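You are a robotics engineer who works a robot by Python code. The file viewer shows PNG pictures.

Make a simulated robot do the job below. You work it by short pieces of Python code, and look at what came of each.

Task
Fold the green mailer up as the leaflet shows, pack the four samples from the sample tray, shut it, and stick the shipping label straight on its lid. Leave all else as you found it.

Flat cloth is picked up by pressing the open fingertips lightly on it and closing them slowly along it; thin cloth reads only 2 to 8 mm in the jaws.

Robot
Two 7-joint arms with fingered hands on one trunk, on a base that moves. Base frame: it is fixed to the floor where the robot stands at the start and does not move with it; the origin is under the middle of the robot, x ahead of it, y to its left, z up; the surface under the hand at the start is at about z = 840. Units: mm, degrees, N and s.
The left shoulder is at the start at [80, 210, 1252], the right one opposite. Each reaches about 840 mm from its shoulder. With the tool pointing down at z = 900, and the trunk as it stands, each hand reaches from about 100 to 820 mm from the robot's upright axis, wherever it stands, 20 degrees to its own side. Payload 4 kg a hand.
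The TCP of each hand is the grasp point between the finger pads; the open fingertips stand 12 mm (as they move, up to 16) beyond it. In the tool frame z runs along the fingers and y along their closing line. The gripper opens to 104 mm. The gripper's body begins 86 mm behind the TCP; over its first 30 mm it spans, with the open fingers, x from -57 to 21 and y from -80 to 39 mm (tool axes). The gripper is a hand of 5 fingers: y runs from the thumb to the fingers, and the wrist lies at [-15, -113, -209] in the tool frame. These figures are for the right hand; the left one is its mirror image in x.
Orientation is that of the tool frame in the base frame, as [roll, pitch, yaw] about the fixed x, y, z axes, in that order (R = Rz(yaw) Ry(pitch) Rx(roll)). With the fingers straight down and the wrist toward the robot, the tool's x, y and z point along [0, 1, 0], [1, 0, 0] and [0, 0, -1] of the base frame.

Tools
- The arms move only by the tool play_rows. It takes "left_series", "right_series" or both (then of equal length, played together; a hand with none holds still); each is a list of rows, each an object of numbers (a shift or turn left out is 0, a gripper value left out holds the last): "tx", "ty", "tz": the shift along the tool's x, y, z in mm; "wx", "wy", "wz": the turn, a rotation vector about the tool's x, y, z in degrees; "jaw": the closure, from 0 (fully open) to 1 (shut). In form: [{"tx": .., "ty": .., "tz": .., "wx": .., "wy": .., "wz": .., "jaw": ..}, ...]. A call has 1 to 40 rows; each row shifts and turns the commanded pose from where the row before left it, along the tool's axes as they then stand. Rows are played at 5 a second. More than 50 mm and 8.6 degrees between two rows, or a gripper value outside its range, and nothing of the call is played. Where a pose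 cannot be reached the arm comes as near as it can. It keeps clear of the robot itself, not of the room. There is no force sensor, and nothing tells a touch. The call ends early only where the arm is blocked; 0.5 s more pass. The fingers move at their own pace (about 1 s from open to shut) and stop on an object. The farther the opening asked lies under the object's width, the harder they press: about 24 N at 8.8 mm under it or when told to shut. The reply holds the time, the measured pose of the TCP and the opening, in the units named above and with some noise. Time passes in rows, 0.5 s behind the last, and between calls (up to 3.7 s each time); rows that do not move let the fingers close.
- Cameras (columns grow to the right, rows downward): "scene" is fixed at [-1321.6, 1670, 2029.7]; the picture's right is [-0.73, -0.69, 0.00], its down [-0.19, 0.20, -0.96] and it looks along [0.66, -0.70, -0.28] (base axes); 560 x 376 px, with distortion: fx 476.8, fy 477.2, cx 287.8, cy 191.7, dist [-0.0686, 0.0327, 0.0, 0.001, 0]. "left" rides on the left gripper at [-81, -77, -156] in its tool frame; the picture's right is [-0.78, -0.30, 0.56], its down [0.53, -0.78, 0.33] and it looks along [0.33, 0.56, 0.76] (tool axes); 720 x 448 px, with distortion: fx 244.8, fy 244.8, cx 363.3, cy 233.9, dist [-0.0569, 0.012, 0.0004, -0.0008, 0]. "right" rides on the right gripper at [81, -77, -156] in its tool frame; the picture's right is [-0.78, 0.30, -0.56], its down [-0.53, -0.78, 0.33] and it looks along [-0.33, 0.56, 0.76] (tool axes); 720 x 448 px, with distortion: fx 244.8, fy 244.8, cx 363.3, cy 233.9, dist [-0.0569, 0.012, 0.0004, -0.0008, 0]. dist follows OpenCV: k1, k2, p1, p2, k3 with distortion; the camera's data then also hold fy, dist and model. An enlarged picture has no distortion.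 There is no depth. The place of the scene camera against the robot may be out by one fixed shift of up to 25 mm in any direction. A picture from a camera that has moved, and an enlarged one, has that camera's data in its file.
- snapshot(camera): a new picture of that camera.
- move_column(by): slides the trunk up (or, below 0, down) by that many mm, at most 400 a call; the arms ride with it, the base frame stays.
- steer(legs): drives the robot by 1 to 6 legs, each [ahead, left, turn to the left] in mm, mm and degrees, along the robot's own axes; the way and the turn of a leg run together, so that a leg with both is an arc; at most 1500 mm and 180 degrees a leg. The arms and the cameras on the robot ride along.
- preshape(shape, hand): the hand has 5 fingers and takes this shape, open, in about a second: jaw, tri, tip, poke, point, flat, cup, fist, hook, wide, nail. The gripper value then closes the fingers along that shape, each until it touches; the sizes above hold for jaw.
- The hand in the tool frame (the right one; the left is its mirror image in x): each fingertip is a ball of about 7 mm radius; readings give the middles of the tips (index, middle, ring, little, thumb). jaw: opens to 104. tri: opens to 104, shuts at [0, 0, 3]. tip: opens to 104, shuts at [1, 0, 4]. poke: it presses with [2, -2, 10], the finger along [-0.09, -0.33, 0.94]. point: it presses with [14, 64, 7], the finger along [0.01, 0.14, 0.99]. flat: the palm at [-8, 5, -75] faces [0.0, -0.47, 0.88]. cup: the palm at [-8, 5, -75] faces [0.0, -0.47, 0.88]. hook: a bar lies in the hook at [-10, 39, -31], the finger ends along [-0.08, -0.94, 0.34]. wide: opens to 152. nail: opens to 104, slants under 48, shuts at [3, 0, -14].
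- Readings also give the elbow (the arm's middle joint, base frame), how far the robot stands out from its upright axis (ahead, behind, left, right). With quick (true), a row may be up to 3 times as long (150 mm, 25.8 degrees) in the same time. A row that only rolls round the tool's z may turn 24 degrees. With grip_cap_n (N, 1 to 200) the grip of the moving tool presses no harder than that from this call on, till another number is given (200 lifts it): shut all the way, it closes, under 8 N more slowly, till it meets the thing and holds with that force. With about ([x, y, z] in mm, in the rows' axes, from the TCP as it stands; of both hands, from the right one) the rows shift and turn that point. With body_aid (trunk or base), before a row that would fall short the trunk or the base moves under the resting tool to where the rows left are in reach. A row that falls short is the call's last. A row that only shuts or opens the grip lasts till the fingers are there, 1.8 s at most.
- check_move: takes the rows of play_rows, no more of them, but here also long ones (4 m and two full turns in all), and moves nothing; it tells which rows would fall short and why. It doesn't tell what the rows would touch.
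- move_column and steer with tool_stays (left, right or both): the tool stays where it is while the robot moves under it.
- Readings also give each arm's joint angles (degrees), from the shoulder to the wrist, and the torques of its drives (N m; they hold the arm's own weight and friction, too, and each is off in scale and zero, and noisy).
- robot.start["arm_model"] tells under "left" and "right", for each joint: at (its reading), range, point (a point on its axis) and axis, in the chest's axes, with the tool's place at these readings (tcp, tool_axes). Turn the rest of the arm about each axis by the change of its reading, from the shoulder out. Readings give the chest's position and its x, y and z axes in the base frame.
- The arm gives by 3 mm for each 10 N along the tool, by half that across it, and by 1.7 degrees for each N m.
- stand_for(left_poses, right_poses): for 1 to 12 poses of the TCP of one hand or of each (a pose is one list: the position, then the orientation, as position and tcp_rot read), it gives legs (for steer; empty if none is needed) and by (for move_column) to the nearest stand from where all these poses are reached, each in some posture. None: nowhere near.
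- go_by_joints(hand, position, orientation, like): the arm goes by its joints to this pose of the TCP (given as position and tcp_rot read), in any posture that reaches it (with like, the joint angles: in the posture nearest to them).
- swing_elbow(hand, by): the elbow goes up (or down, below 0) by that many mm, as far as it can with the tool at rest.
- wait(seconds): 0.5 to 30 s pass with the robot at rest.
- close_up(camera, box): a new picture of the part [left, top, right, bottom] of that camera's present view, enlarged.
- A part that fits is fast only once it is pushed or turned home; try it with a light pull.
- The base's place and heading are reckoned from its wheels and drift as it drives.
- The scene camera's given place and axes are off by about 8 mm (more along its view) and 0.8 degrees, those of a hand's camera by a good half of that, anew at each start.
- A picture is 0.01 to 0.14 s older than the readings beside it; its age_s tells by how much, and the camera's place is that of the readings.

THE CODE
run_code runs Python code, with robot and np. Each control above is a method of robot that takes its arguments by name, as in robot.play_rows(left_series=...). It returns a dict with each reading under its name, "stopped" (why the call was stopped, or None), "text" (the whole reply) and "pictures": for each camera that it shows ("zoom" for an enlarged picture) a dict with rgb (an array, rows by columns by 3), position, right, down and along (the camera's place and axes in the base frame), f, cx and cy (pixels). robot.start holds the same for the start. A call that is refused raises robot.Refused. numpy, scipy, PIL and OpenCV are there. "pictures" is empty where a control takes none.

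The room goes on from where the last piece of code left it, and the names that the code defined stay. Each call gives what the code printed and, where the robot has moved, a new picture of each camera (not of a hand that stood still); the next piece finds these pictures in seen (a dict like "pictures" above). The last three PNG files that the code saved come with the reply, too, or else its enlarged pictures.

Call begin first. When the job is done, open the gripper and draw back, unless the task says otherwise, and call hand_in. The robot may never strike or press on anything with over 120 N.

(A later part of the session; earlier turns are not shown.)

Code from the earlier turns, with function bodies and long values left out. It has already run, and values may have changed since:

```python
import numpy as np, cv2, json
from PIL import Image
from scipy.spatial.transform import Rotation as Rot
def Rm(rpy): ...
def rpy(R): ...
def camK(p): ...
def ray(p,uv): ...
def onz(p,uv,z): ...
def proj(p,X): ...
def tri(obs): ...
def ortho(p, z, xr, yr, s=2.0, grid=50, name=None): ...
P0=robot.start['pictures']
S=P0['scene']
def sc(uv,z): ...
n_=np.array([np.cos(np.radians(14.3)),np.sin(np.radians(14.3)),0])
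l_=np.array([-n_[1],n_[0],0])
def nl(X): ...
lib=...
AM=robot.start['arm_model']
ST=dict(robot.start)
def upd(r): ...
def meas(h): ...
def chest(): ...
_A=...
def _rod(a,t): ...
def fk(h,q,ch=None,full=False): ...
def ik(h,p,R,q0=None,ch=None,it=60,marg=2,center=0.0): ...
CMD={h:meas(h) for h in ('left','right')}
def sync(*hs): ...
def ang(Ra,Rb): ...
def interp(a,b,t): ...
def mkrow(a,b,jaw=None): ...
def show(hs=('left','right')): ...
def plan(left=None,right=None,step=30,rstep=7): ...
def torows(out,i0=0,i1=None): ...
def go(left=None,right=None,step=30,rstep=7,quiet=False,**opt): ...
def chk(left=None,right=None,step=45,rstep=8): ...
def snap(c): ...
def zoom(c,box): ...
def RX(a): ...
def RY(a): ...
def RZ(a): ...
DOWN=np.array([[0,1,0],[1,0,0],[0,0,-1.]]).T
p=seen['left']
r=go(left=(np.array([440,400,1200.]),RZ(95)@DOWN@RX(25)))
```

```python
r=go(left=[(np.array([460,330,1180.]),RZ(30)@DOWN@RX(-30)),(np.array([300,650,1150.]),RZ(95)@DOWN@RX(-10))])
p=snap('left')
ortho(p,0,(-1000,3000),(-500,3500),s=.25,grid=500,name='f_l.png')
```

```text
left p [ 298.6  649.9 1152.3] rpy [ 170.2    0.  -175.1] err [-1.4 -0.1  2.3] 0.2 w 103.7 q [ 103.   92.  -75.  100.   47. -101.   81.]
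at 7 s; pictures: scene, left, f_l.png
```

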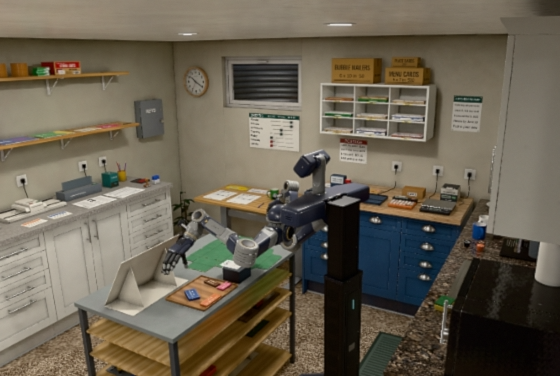

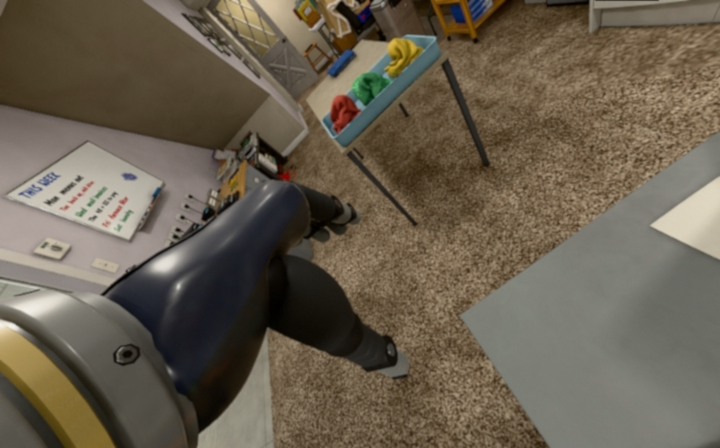

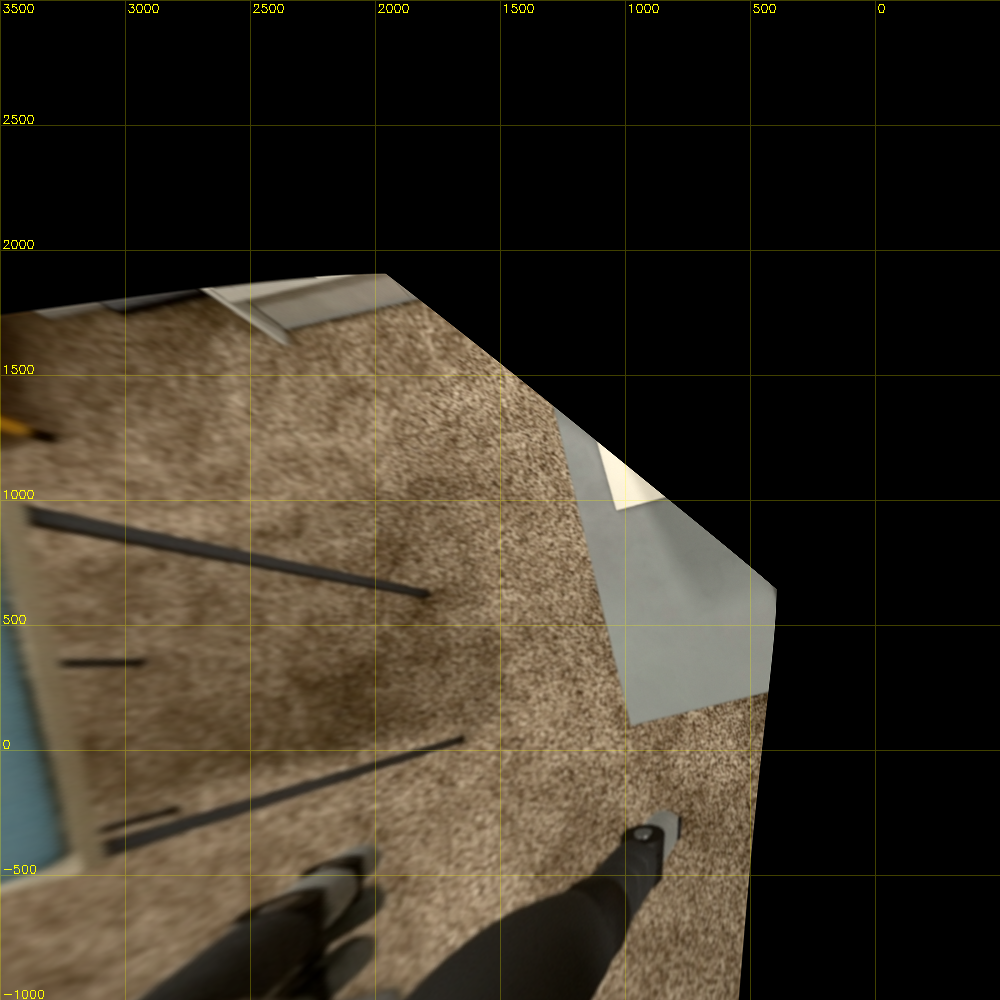

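```python
r=upd(robot.move_column(by=190)); sync(); show()
r=upd(robot.go_by_joints(hand='left',position=[470,170,1290],orientation=list(rpy(DOWN@RX(-15))),like=[5,45,-5,115,5,-105,-5])); print(r['text'])
sync()
r=go(right=(np.array([470,-170,1290.]),DOWN@RX(-15)))
print(ST['stands out'],ST['left_elbow'],ST['right_elbow'])
```

```text
left p [ 298.6  649.6 1339.2] rpy [ 170.    -0.1 -175.2] err [0. 0. 0.] 0.0 w 103.7 q [ 103.   93.  -74.  100.   47. -102.   81.]
right p [ 476.7 -128.2 1318.8] rpy [179.9   0.2  90.2] err [0. 0. 0.] 0.0 w 103.9 q [ -43.   57.   36.  116.  -40. -116.  -24.]
time_s: 12.9
left_position: [470.6, 169.7, 1289.4]
left_tcp_rot: [165.0, 0.0, 90.0]
left_grip_width: 103.7
left_shape: jaw
left_fingertips: [[-6.4, 58.4, 3.5], [11.1, 58.9, 4.6], [27.4, 60.3, -0.2], [43.4, 57.0, -19.4], [0.5, -59.3, 2.2]]
left_joint angles: [51.1, 66.6, -74.0, 130.3, 31.0, -94.5, 58.9]
left_joint torques: [-0.2, 8.92, 3.7, 0.55, -0.97, 0.47, 0.03]
left_elbow: [235.5, 433.3, 1326.6]
right_position: [476.9, -128.1, 1319.3]
right_tcp_rot: [179.9, 0.1, 90.2]
right_grip_width: 103.9
right_shape: jaw
right_fingertips: [[5.8, 58.2, 2.6], [-10.8, 59.5, 3.8], [-28.0, 59.8, -0.5], [-43.5, 56.6, -17.9], [-0.7, -58.4, 1.1]]
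right_joint angles: [-43.2, 56.3, 36.6, 115.9, -39.7, -115.5, -23.6]
right_joint torques: [-0.02, 10.12, -2.75, 1.66, 0.46, 0.76, 0.2]
right_elbow: [247.2, -37.2, 1270.3]
trunk travel left (down, up): [-827.0, 13.0]
robot x, y, heading: [2.2, -1.2, -0.1]
stands out: [552.0, 270.0, 517.0, 289.0]
chest position: [14.6, 11.9, 1453.6]
chest axes: [[1.0, -0.0001, -0.0096], [0.0, 1.0, -0.0082], [0.0096, 0.0082, 0.9999]]
right p [ 468.6 -171.4 1289.4] rpy [165.1   0.   89.9] err [-1.4 -1.4 -0.6] 0.1 w 103.6 q [ -49.   40.   51.  131.  -22. -100.  -26.]
[541.0, 270.0, 517.0, 290.0] [235.7, 432.3, 1327.5] [190.2, -60.3, 1214.9]
at 14 s; pictures: scene, right, left
```

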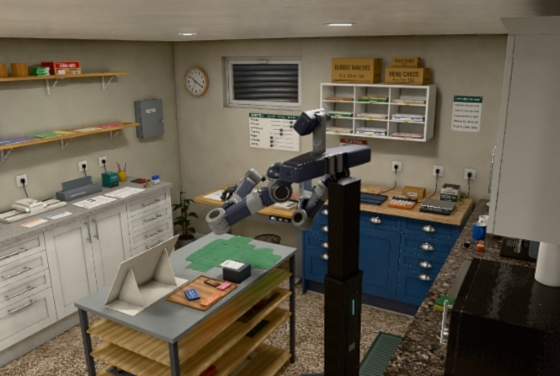

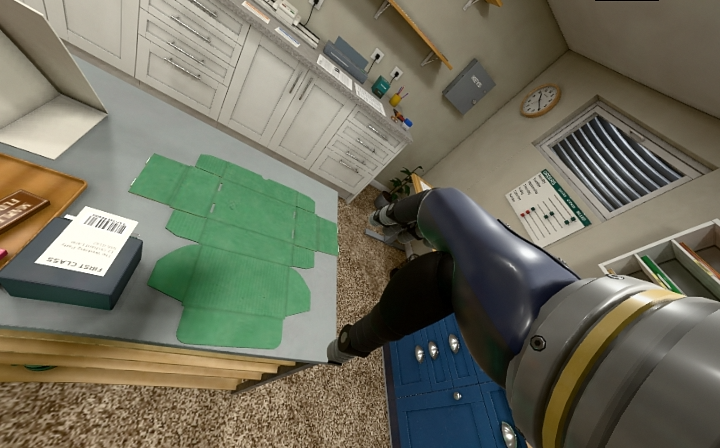

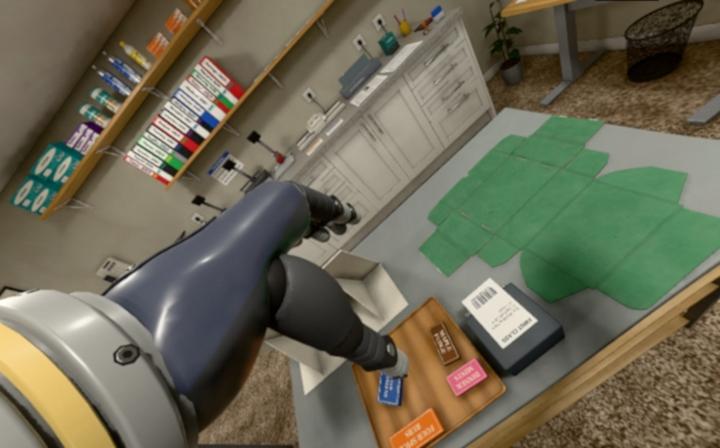

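```python
r=upd(robot.swing_elbow(hand='left',by=-120));print(ST['left_elbow'],ST['stands out'],ST['left_joint angles'])
r=upd(robot.steer(legs=[[0,0,14.4],[0,1090,0]]));print(r['stopped'],ST['robot x, y, heading'],ST['stands out']);sync()
print(nl(list(ST['robot x, y, heading'][:2])+[0]))
```

```text
[224.5, 307.1, 1206.7] [540.0, 270.0, 384.0, 290.0] [30.2, 38.2, -44.9, 130.2, 9.9, -106.4, 27.7]
None [-277.6, 1051.9, 14.7] [540.0, 270.0, 380.0, 298.0]
[  -9. 1088.]
at 22 s; pictures: scene, right, left
```

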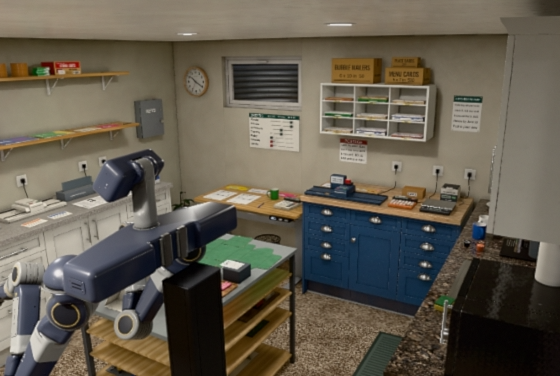

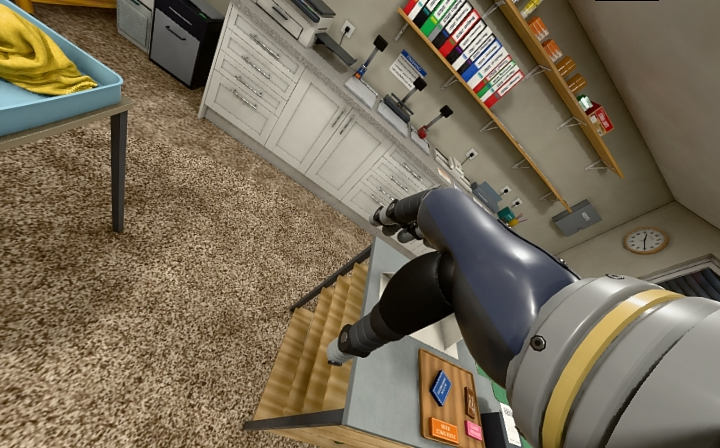

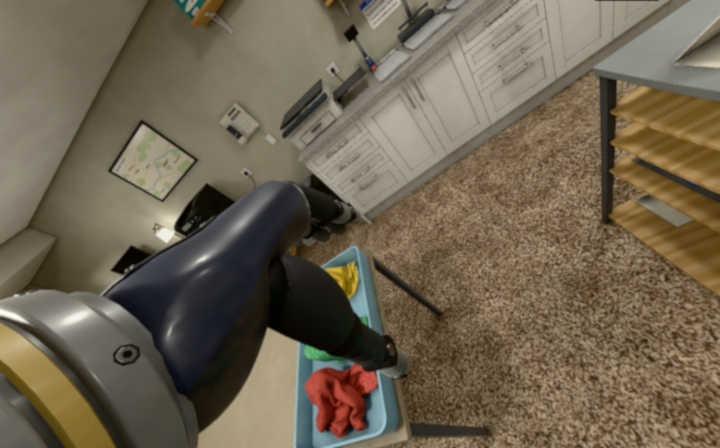

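```python
pr,pl=seen['right'],seen['left']
for nm,p,uv in [('leg other',pr,(118,233)),('my leg far',pr,(292,311)),('my leg near',pr,(244,427)),('leg other',pl,(441,315)),('leg other2',pl,(489,432)),('my leg',pl,(606,222)),('toe',pl,(500,125)),('toe',pr,(290,172))]:
    print(nm,nl(onz(p,uv,0)))
r=upd(robot.steer(legs=[[1300,0,0],[0,0,-90]]));print(r['stopped'],ST['robot x, y, heading'],ST['stands out']);sync()
print(nl(list(ST['robot x, y, heading'][:2])+[0]))
```

```text
leg other [1015. 1558.]
my leg far [1072.  585.]
my leg near [468. 595.]
leg other [1027. 1570.]
leg other2 [ 440. 1560.]
my leg [1078.  590.]
toe [2274.  473.]
toe [2238. 1090.]
None [958.2, 1381.1, -74.4] [540.0, 270.0, 378.0, 301.0]
[1270. 1102.]
at 34 s; pictures: scene, right, left
```

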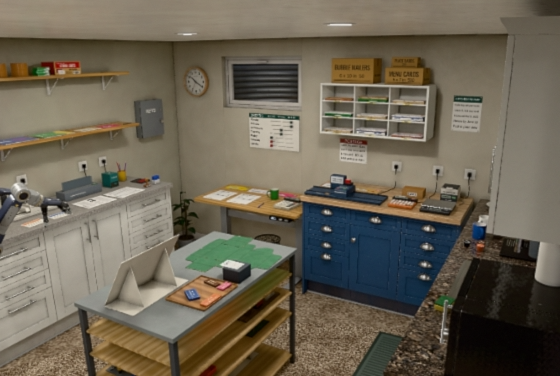

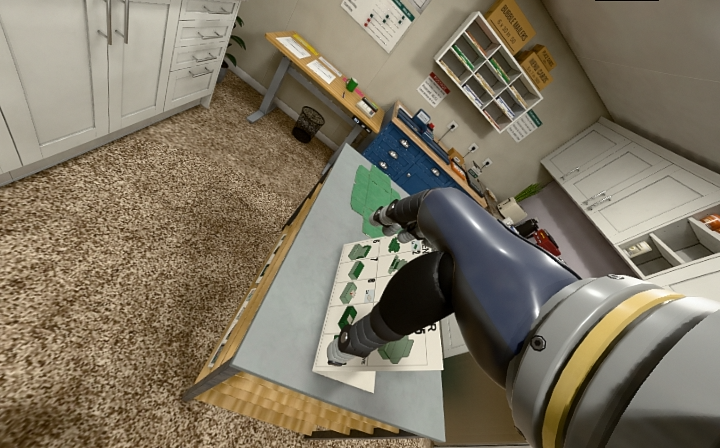

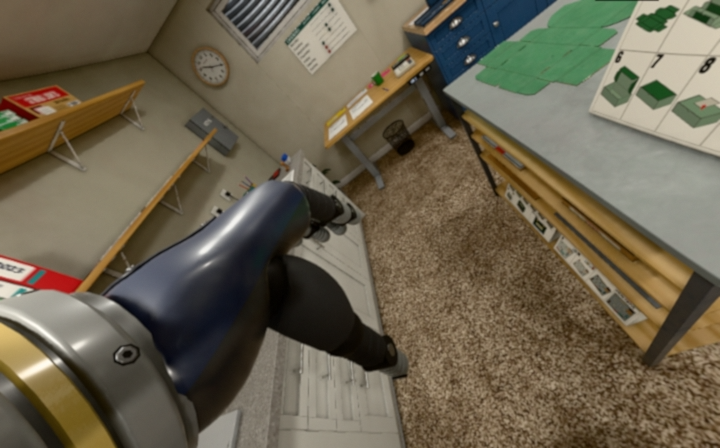

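```python
pr,pl=seen['right'],seen['left']
for nm,p,uv in [('toe',pr,(100,147)),('toe',pr,(10,185)),('leg',pr,(186,398)),('leg',pl,(648,365)),('leg far',pl,(497,195))]:
    print(nm,nl(onz(p,uv,0)))
r=upd(robot.steer(legs=[[0,370,0],[0,0,-91],[0,560,0]]));print(r['stopped'],ST['robot x, y, heading'],ST['stands out']);sync()
print(nl(list(ST['robot x, y, heading'][:2])+[0]))
```

```text
toe [2185. -305.]
toe [2176.  109.]
leg [1071.  584.]
leg [1087.  590.]
leg far [1083. -534.]
None [1456.5, 942.6, -164.6] [540.0, 270.0, 381.0, 297.0]
[1644.  554.]
at 43 s; pictures: scene, right, left
```

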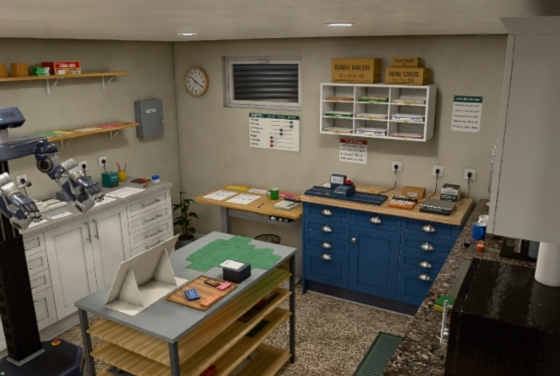

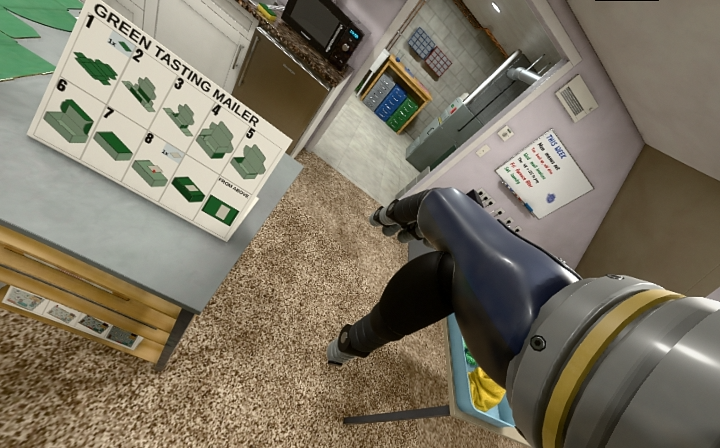

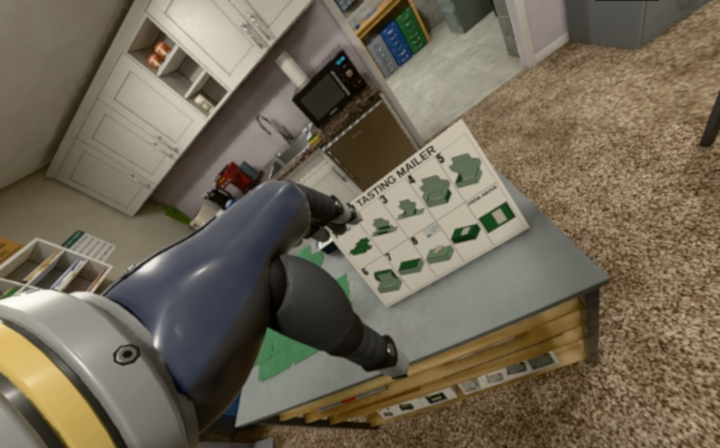

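```python
pr,pl=seen['right'],seen['left']
BL,e=tri([(pr,(27,134)),(pl,(387,307))]);print(BL,e)
BR,e=tri([(pr,(227,240)),(pl,(529,227))]);print(BR,e)
TR,e=tri([(pr,(292,141)),(pl,(462,120))]);print(TR,e)
def planeview(p,O,U,V,ur,vr,s,name=None):
    W=int((ur[1]-ur[0])*s);H=int((vr[1]-vr[0])*s)
    u=ur[0]+(np.arange(W)+.5)/s;v=vr[1]-(np.arange(H)+.5)/s
    uu,vv=np.meshgrid(u,v)
    X=O+uu.reshape(-1,1)*U+vv.reshape(-1,1)*V
    uv=proj(p,X).reshape(H,W,2).astype(np.float32)
    im=cv2.remap(np.ascontiguousarray(p['rgb']),uv[...,0],uv[...,1],cv2.INTER_CUBIC)
    if name: Image.fromarray(im).save(name)
    return im
U=(BR-BL);Wd=np.linalg.norm(U);U/=Wd;V=TR-BR;V-=U*(V@U);Hd=np.linalg.norm(V);V/=Hd;print(Wd,Hd)
def zoomon(c,p,X,m=4):
    uv=proj(p,X);a=np.maximum(uv.min(0)-m,0);b=np.minimum(uv.max(0)+m,[p['rgb'].shape[1],p['rgb'].shape[0]])
    return zoom(c,[a[0],a[1],b[0],b[1]])
def leafview(c,p,nu=5,nv=2,s=4.5):
    rows=[]
    for j in range(nv-1,-1,-1):
        row=[]
        for i in range(nu):
            ur=(i*80,(i+1)*80);vr=(j*100,(j+1)*100)
            z=zoomon(c,p,[BL+U*a+V*b for a in ur for b in vr])
            row.append(planeview(z,BL,U,V,ur,vr,s))
        rows.append(np.hstack(row))
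    return np.vstack(rows)
im=leafview('right',pr,s=4);Image.fromarray(im).save('leaf.png')
```

```text
[860.9 368.9 835.9] [0.5, 0.5]
[754.7 781.  861.5] [2.8, 2.8]
[ 619.6  743.4 1112.3] [1.4, 1.4]
426.3689029098809 287.00656674953626
at 43 s; pictures: leaf.png
```

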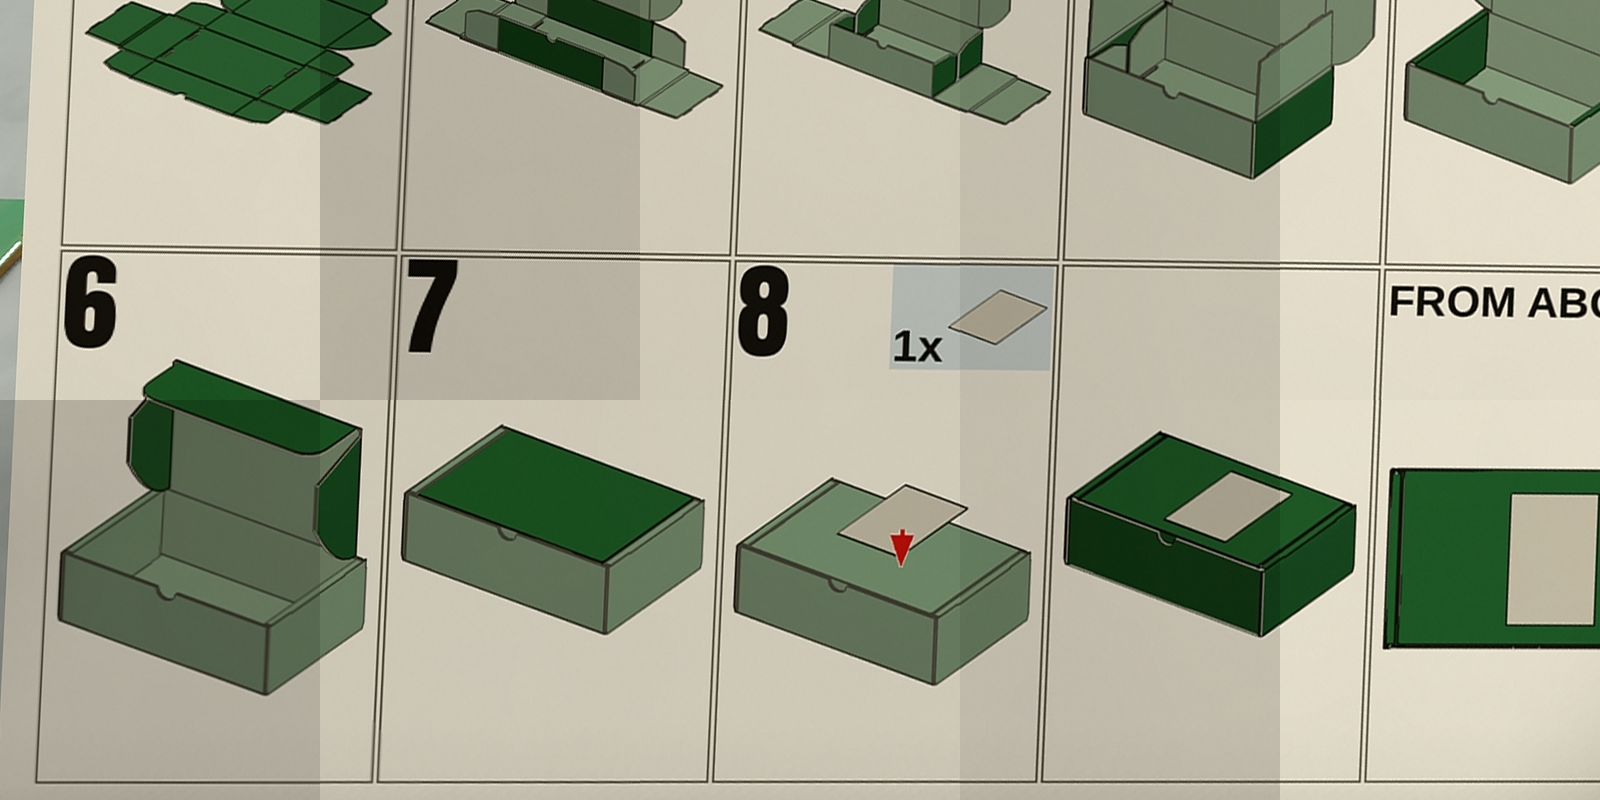

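```python
def cell(ur,vr,s=7):
    z=zoomon('right',pr,[BL+U*a+V*b for a in ur for b in vr]);return planeview(z,BL,U,V,ur,vr,s)
Image.fromarray(np.hstack([cell((15+i*82,105+i*82),(155,275),6) for i in range(3)])).save('leaf1.png')
Image.fromarray(np.hstack([cell((15+i*82,105+i*82),(155,275),8) for i in (3,4)])).save('leaf2.png')
Image.fromarray(np.hstack([cell((5,100),(15,125),8),cell((340,430),(15,125),8)])).save('leaf3.png')
```

```text
at 43 s; pictures: leaf1.png, leaf2.png, leaf3.png
```

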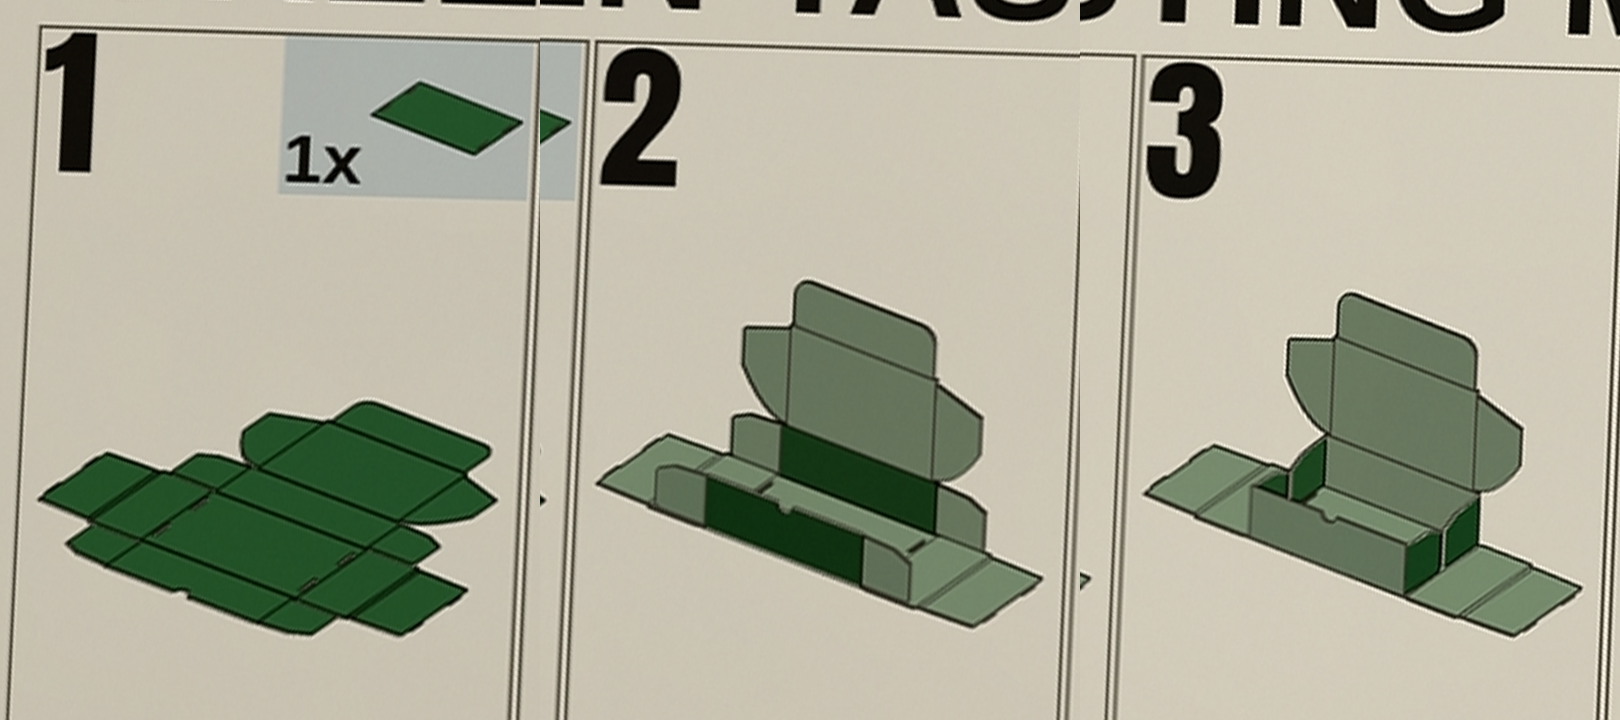

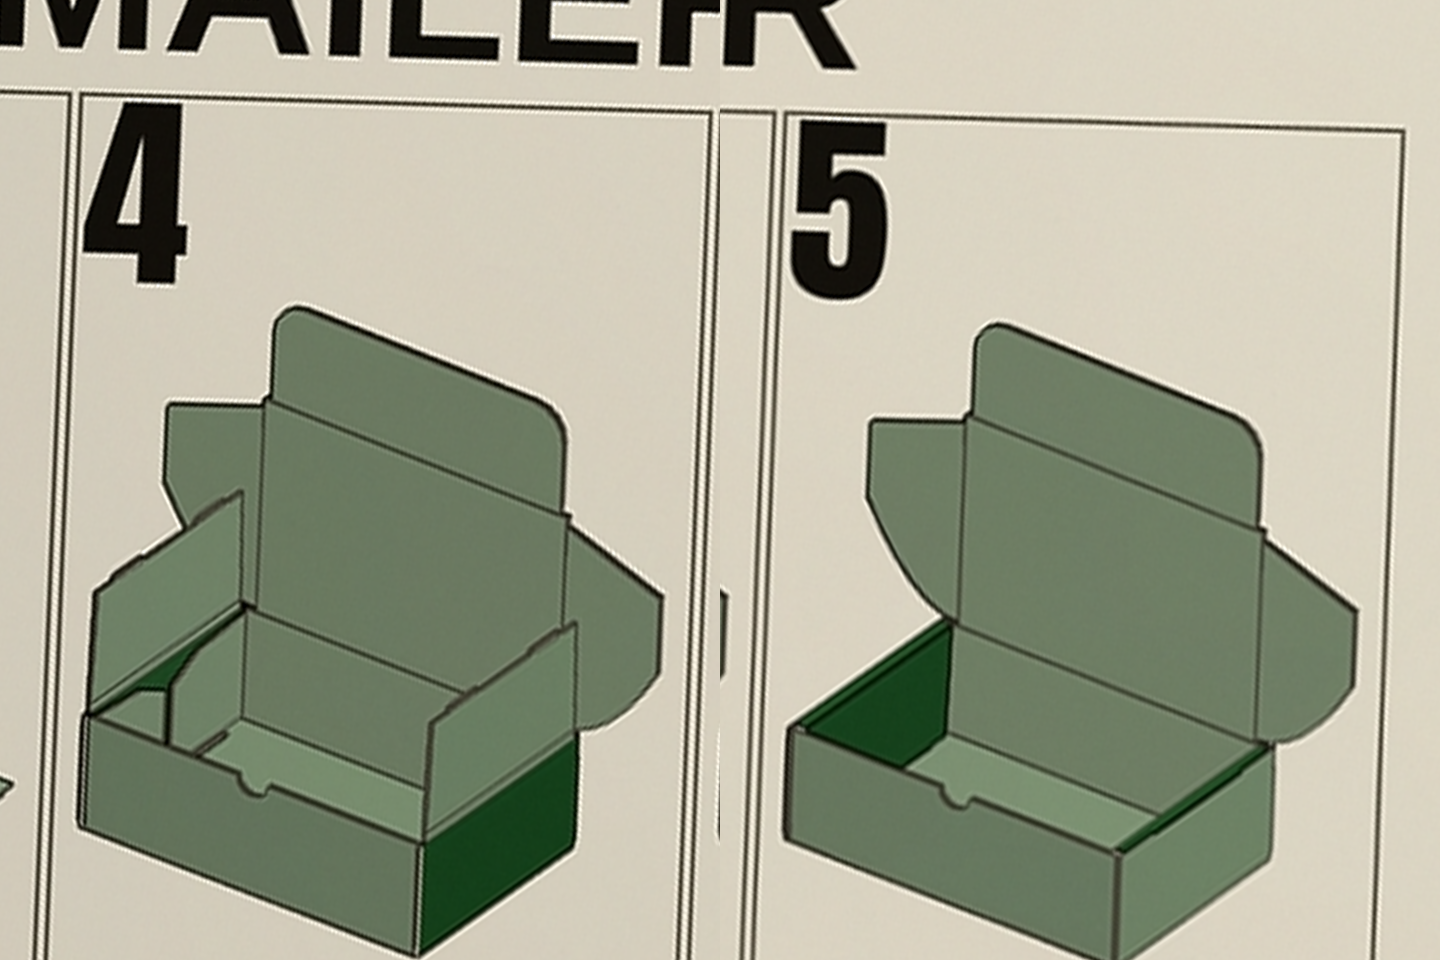

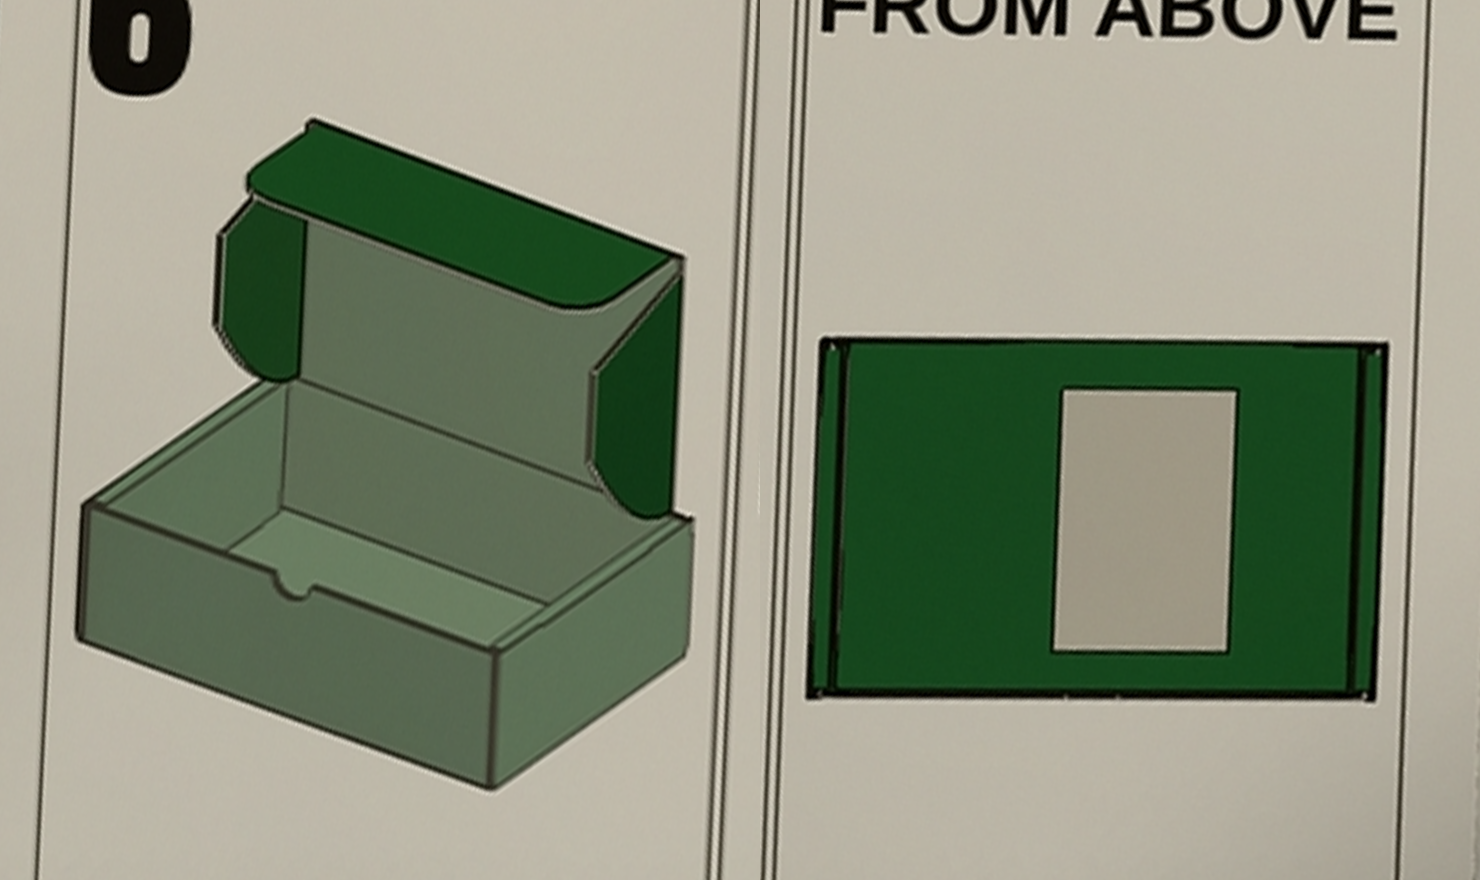

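```python
def drive_to(n,l,head):
    x,y,h=ST['robot x, y, heading'];T=n*n_+l*l_
    d=RZ(-h)@(T-np.array([x,y,0]));dh=(head-h+180)%360-180
    legs=[[float(d[0]),float(d[1]),0]]
    if abs(dh)>.3: legs.append([0,0,float(dh)])
    r=upd(robot.steer(legs=legs));sync();print(r['stopped'],ST['robot x, y, heading'],nl(list(ST['robot x, y, heading'][:2])+[0]))
drive_to(1500,-260,-165.5)
```

```text
None [1518.0, 122.3, -165.1] [1501. -256.]
at 48 s; pictures: scene, right, left
```

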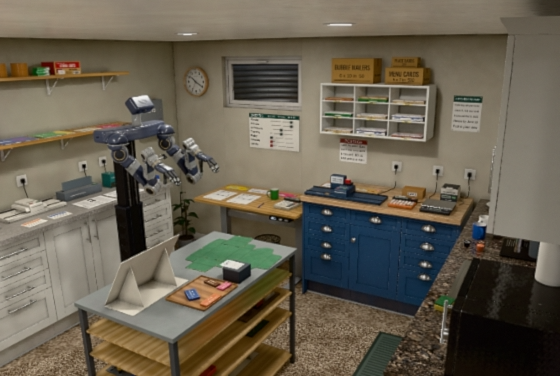

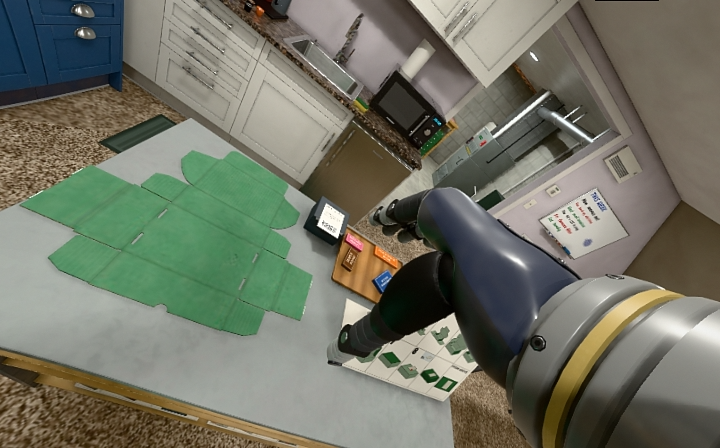

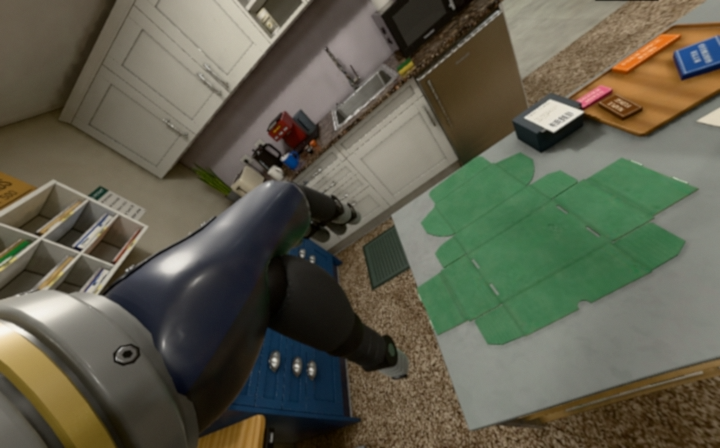

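```python
drive_to(1385,-260,-165.3)
WO=1400*n_-260*l_; WR=RZ(14.3-180)
def w_(X): return (np.array(X,float)-WO)@WR
def b_(X): return np.array(X,float)@WR.T+WO
def meas(h): return w_(ST[h+'_position']),WR.T@Rm(ST[h+'_tcp_rot'])
def chest(): return w_(ST['chest position']),WR.T@np.array(ST['chest axes'],float).T
def toW(p):
    if p.get('W'): return p
    q=dict(p);q['W']=True;q['position']=w_(p['position'])
    for k in('right','down','along'): q[k]=np.array(p[k])@WR
    return q
def snap(c): return toW(robot.snapshot(camera=c)['pictures'][c])
def zoom(c,box): return toW(robot.close_up(camera=c,box=[int(round(b)) for b in box])['pictures']['zoom'])
def show(hs=('left','right')):
    for h in hs:
        p,R=meas(h);c=CMD[h]
        print(h,'p',p,'rel',rpy(R@DOWN.T),'err',p-c[0],round(ang(R,c[1]),1),'w',ST[h+'_grip_width'],'q',np.round(ST[h+'_joint angles']))
def gj(h,p,R,like=None):
    kw={} if like is None else dict(like=[float(x) for x in like])
    r=upd(robot.go_by_joints(hand=h,position=[float(x) for x in b_(p)],orientation=[float(x) for x in rpy(WR@R)],**kw))
    if r['stopped']: print('STOP',r['stopped'])
    CMD[h]=(np.array(p,float),R);show([h]);return r
def base(): 
    x,y,h=ST['robot x, y, heading'];return w_([x,y,0])[:2],(h-14.3+180+180)%360-180
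sync();show();print(base(),chest())
for h in ('left','right'):
    p,R=fk(h,ST[h+'_joint angles']);print(p-meas(h)[0],ang(R,meas(h)[1]))
pr=snap('right');pl=snap('left')
ortho(pr,840,(280,1000),(-550,350),s=1.4,name='a.png');ortho(pl,840,(280,1000),(-550,350),s=1.4,name='b.png')
```

```text
None [1403.4, 90.4, -165.1] [1382. -259.]
left p [ 481.7  173.9 1289.4] rel [  0.2 -14.9   0.4] err [0. 0. 0.] 0.0 w 103.7 q [  32.   38.  -44.  129.   11. -104.   26.]
right p [ 485.2 -165.7 1288.5] rel [  0.2 -14.8   0.4] err [0. 0. 0.] 0.0 w 103.6 q [-50.  41.  50. 129. -24. -99. -24.]
(array([17.8, -1. ]), 0.5999999999999943) (array([  18.7,    1.9, 1452.6]), array([[ 1., -0.,  0.],
       [ 0.,  1.,  0.],
       [-0., -0.,  1.]]))
[-9.6 -9.2  5.9] 0.8135422147898462
[-10.7  -9.7   3.7] 0.721894181185459
at 50 s; pictures: scene, right, left, a.png, b.png
```

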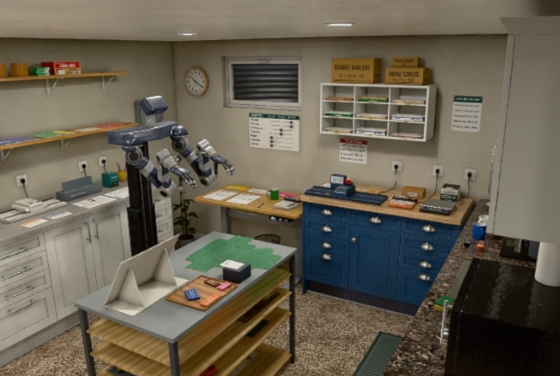

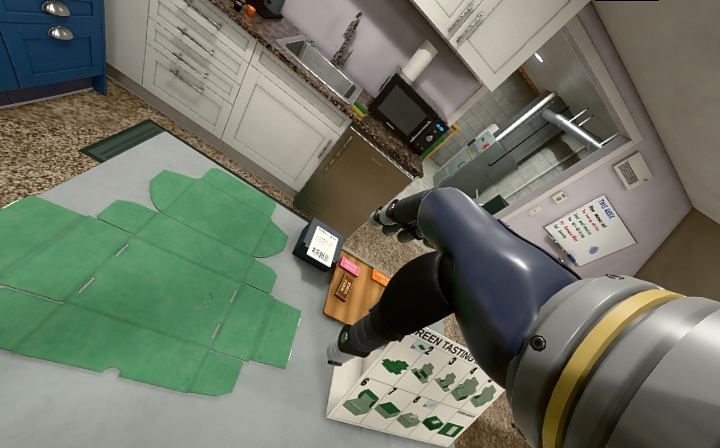

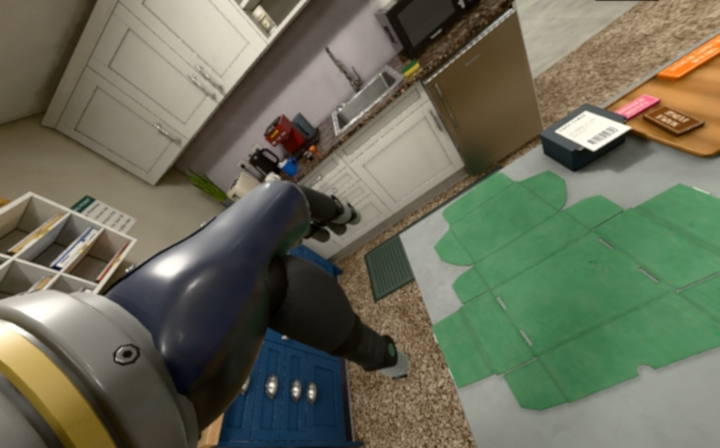

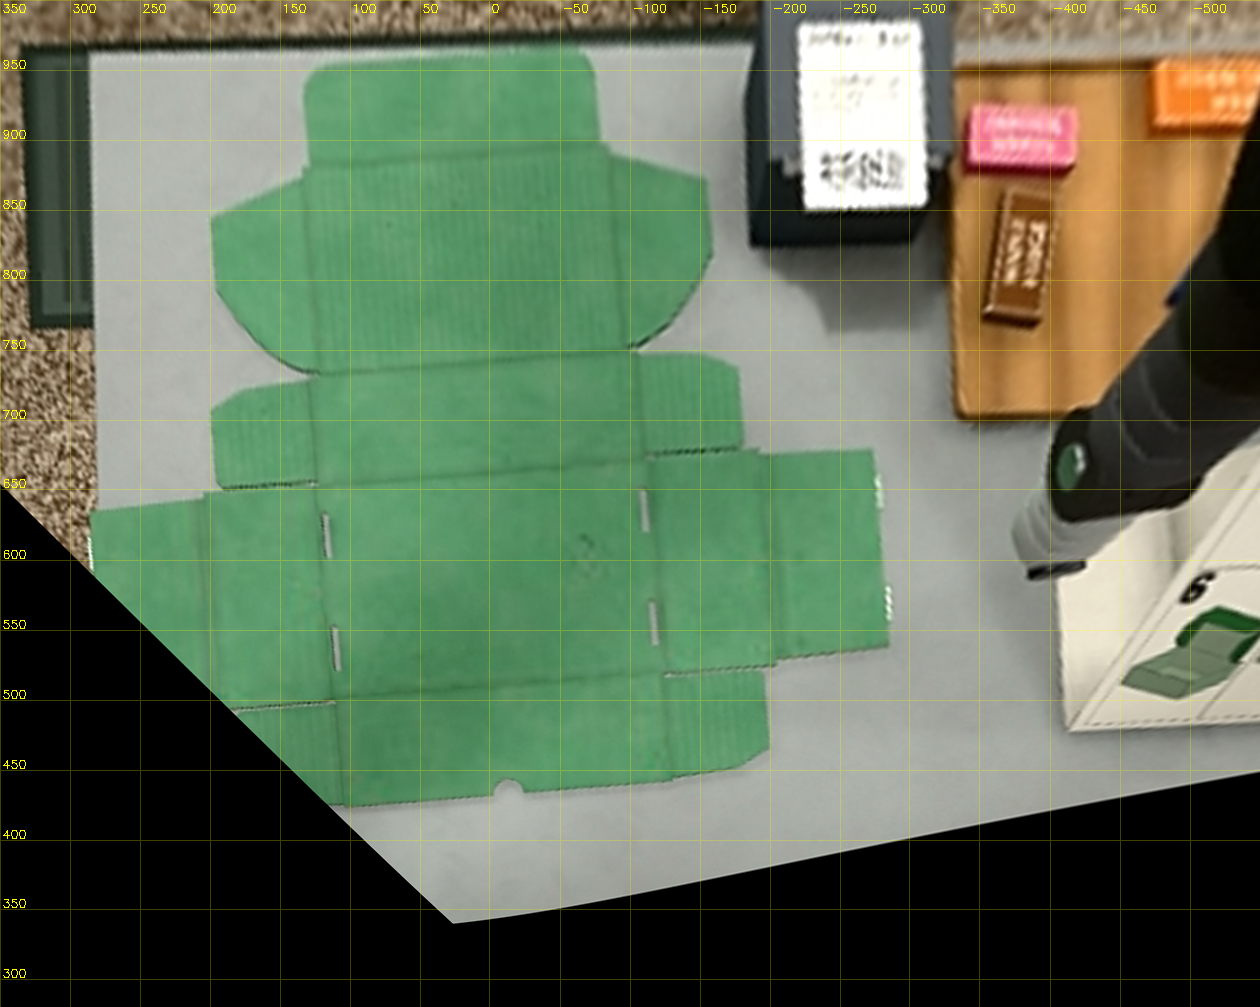

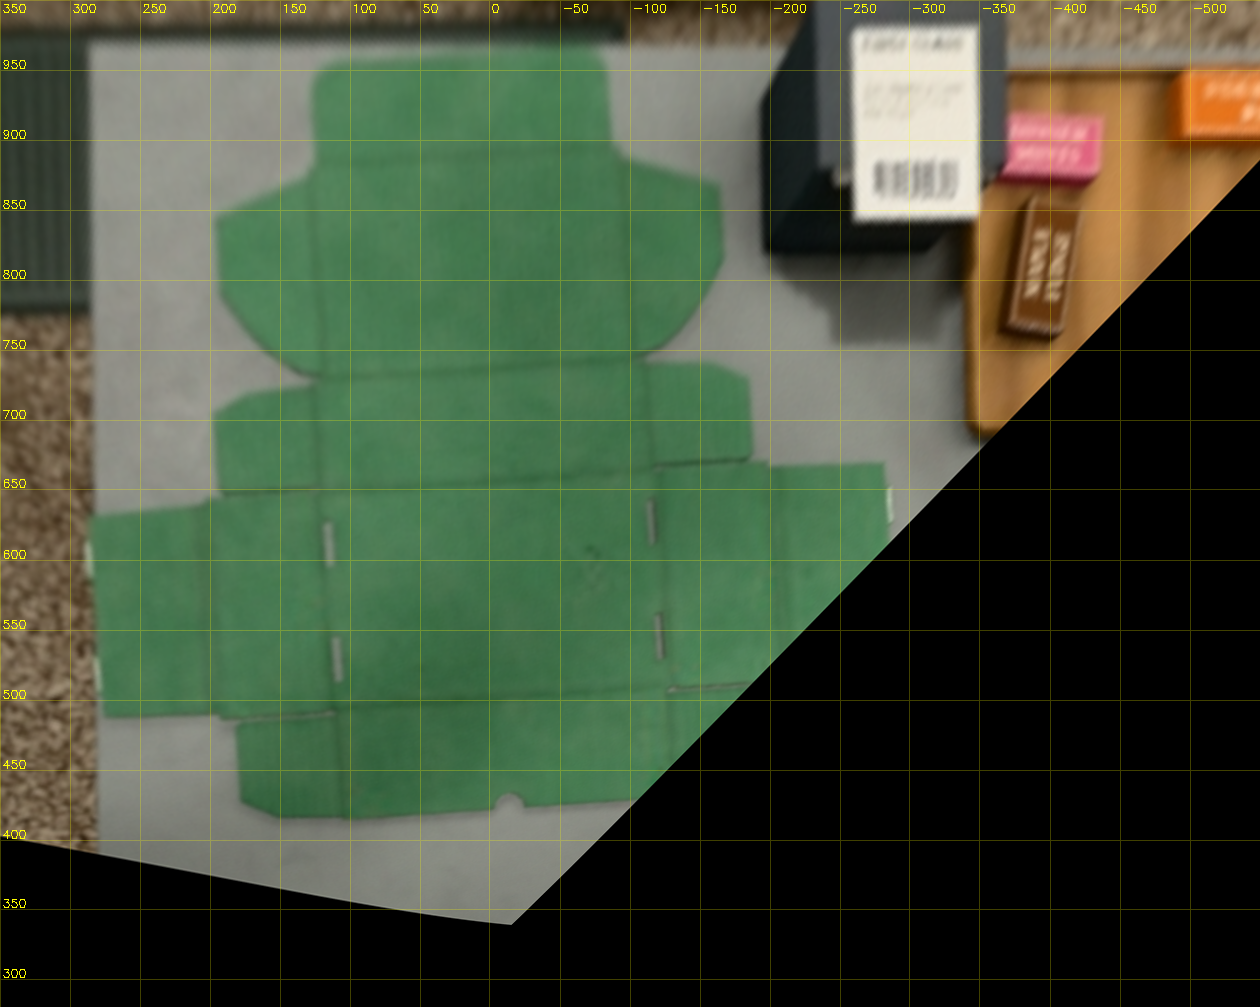

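```python
R0=np.array(robot.start['chest axes']).T;c0=np.array(robot.start['chest position'])
off=c0-np.array([0,0,c0[2]])
for h in _A:
    a=_A[h]
    if 'fixed' not in a:
        a['pt']=a['pt']@R0.T+off;a['ax']=a['ax']@R0.T;a['ax']/=np.linalg.norm(a['ax'],axis=1)[:,None];a['tcp']=R0@a['tcp']+off;a['R']=Rot.from_matrix(R0@a['R']).as_matrix();a['fixed']=1
    p,R=fk(h,ST[h+'_joint angles']);print(p-meas(h)[0],ang(R,meas(h)[1]))
r=upd(robot.move_column(by=-100));sync();show()
def ori(yaw=0,tilt=0,roll=0):
    # tilt>0: fingers point forward(+x at yaw 0); roll about the hand's heading
    return RZ(yaw)@RX(roll)@RY(-tilt)@DOWN
def ikpath(h,poses,q0=None,ch=None,n=6,start=None):
    q=np.array(ST[h+'_joint angles'] if q0 is None else q0,float);cur=start or CMD[h];out=[]
    for P in poses:
        for k in range(1,n+1):
            p,R=interp(cur,(np.array(P[0],float),P[1]),k/n);q,e=ik(h,p,R,q,ch,marg=0)
        cur=(np.array(P[0],float),P[1]);out.append((np.round(q),round(e,1)))
    return out
VR=[([560,-150,1100],ori(0,0)),([620,-100,1020],ori(30,0)),([600,-200,1020],ori(60,10,0)),([620,-280,1050],ori(70,10,20)),([560,-100,1000],ori(10,0,-15)),([540,-50,1050],ori(-20,10,0)),([640,-180,1120],ori(30,20,20))]
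for o in ikpath('right',VR): print(o)
```

```text
[ 1.  -0.6  0.2] 0.20695375020323364
[-0.1 -1.2  0.7] 0.11393270500234616
left p [ 480.1  174.  1190.9] rel [  0.2 -15.    0.4] err [0. 0. 0.] 0.0 w 103.7 q [  32.   38.  -44.  129.   11. -104.   26.]
right p [ 482.6 -165.9 1189.3] rel [  0.1 -14.8   0.5] err [0. 0. 0.] 0.0 w 103.6 q [-50.  41.  50. 129. -24. -99. -25.]
(array([-43.,  45.,  51., 100., -27., -89., -19.]), 0.0)
(array([-34.,  46.,  50.,  75.,  -8., -79., -45.]), 0.0)
(array([  -9.,   48.,   51.,   66.,   12., -100.,  -87.]), 0.0)
(array([ 23.,  77.,  43.,   2.,   3., -97., -87.]), 6.1)
(array([-53.,  30.,  46.,  90., -31., -72., -12.]), 0.0)
(array([-67.,  32.,  47.,  95., -50., -76.,  31.]), 0.0)
(array([-13.,  51.,  52.,  76.,  18., -93., -47.]), 0.2)
at 52 s; pictures: scene, right, left
```

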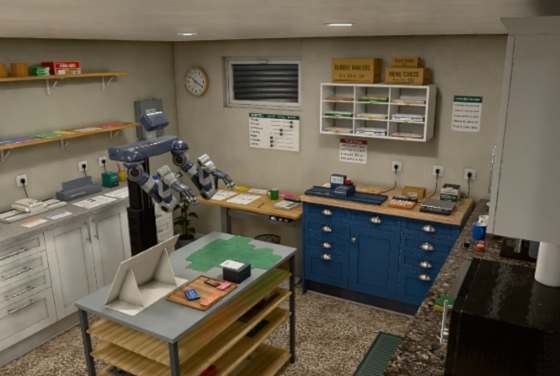

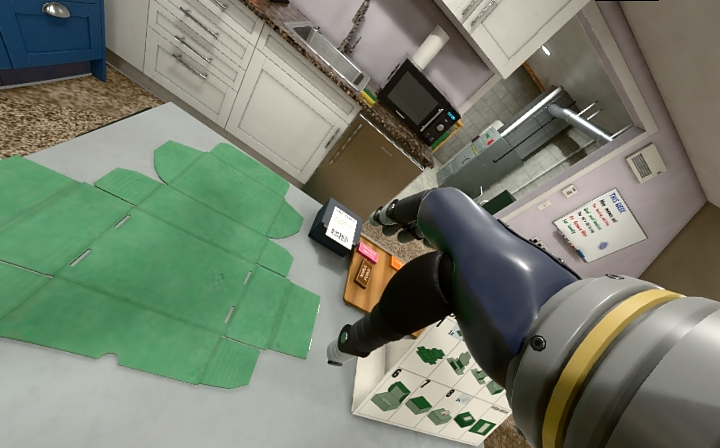

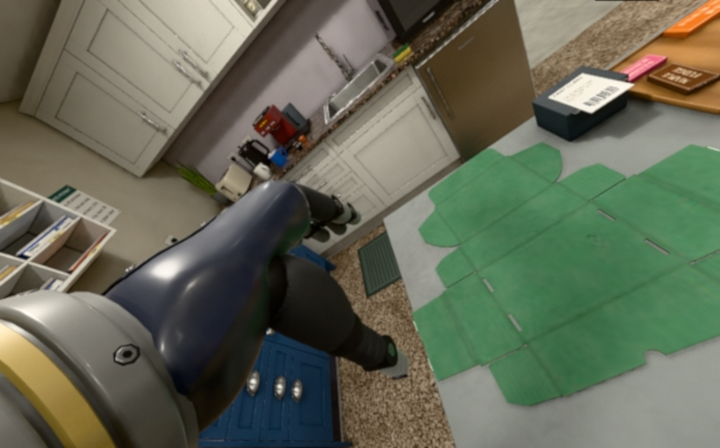

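```python
VIEWS=[]
def grab(h):
    upd(robot.wait(seconds=.5));p=snap(h);p['h']=h;p['pose']=meas(h);return p
VR=[([560,-150,1100],ori(0,0)),([620,-100,1000],ori(25,0)),([580,-130,1020],ori(50,5,0)),([620,-60,980],ori(0,0,-15)),([500,-60,1000],ori(-20,10,0)),([560,-120,940],ori(10,-10,0)),([680,-120,1080],ori(10,10,10)),([500,-170,1150],ori(0,15,0))]
go(left=([480,260,1200],ori(0,15)),quiet=True)
for v in VR:
    r=go(right=v,quiet=True);VIEWS.append(grab('right'))
go(right=([480,-240,1220],ori(0,15)),quiet=True)
def mir(P):
    M=np.diag([1,-1,1.]);return (M@np.array(P[0],float),M@P[1]@np.diag([-1,1,1.]))+tuple(P[2:])
for v in VR:
    r=go(left=mir(v),quiet=True);VIEWS.append(grab('left'))
show()
Image.fromarray(np.vstack([np.hstack([VIEWS[i+j]['rgb'] for j in range(2)]) for i in range(0,8,2)])).save('a.png')
Image.fromarray(np.vstack([np.hstack([VIEWS[8+i+j]['rgb'] for j in range(2)]) for i in range(0,8,2)])).save('b.png')
```

```text
left p [ 500.8  169.7 1151.5] rel [ -0.1 -14.9  -0.3] err [ 0.8 -0.3  1.5] 0.3 w 103.7 q [ 33.  29. -46. 124.   6. -93.  22.]
right p [ 478.3 -240.5 1220.1] rel [  0.  -15.    0.2] err [-1.7 -0.5  0.1] 0.2 w 103.6 q [ -30.   51.   48.  128.  -19. -111.  -38.]
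at 90 s; pictures: scene, right, left, a.png, b.png
```

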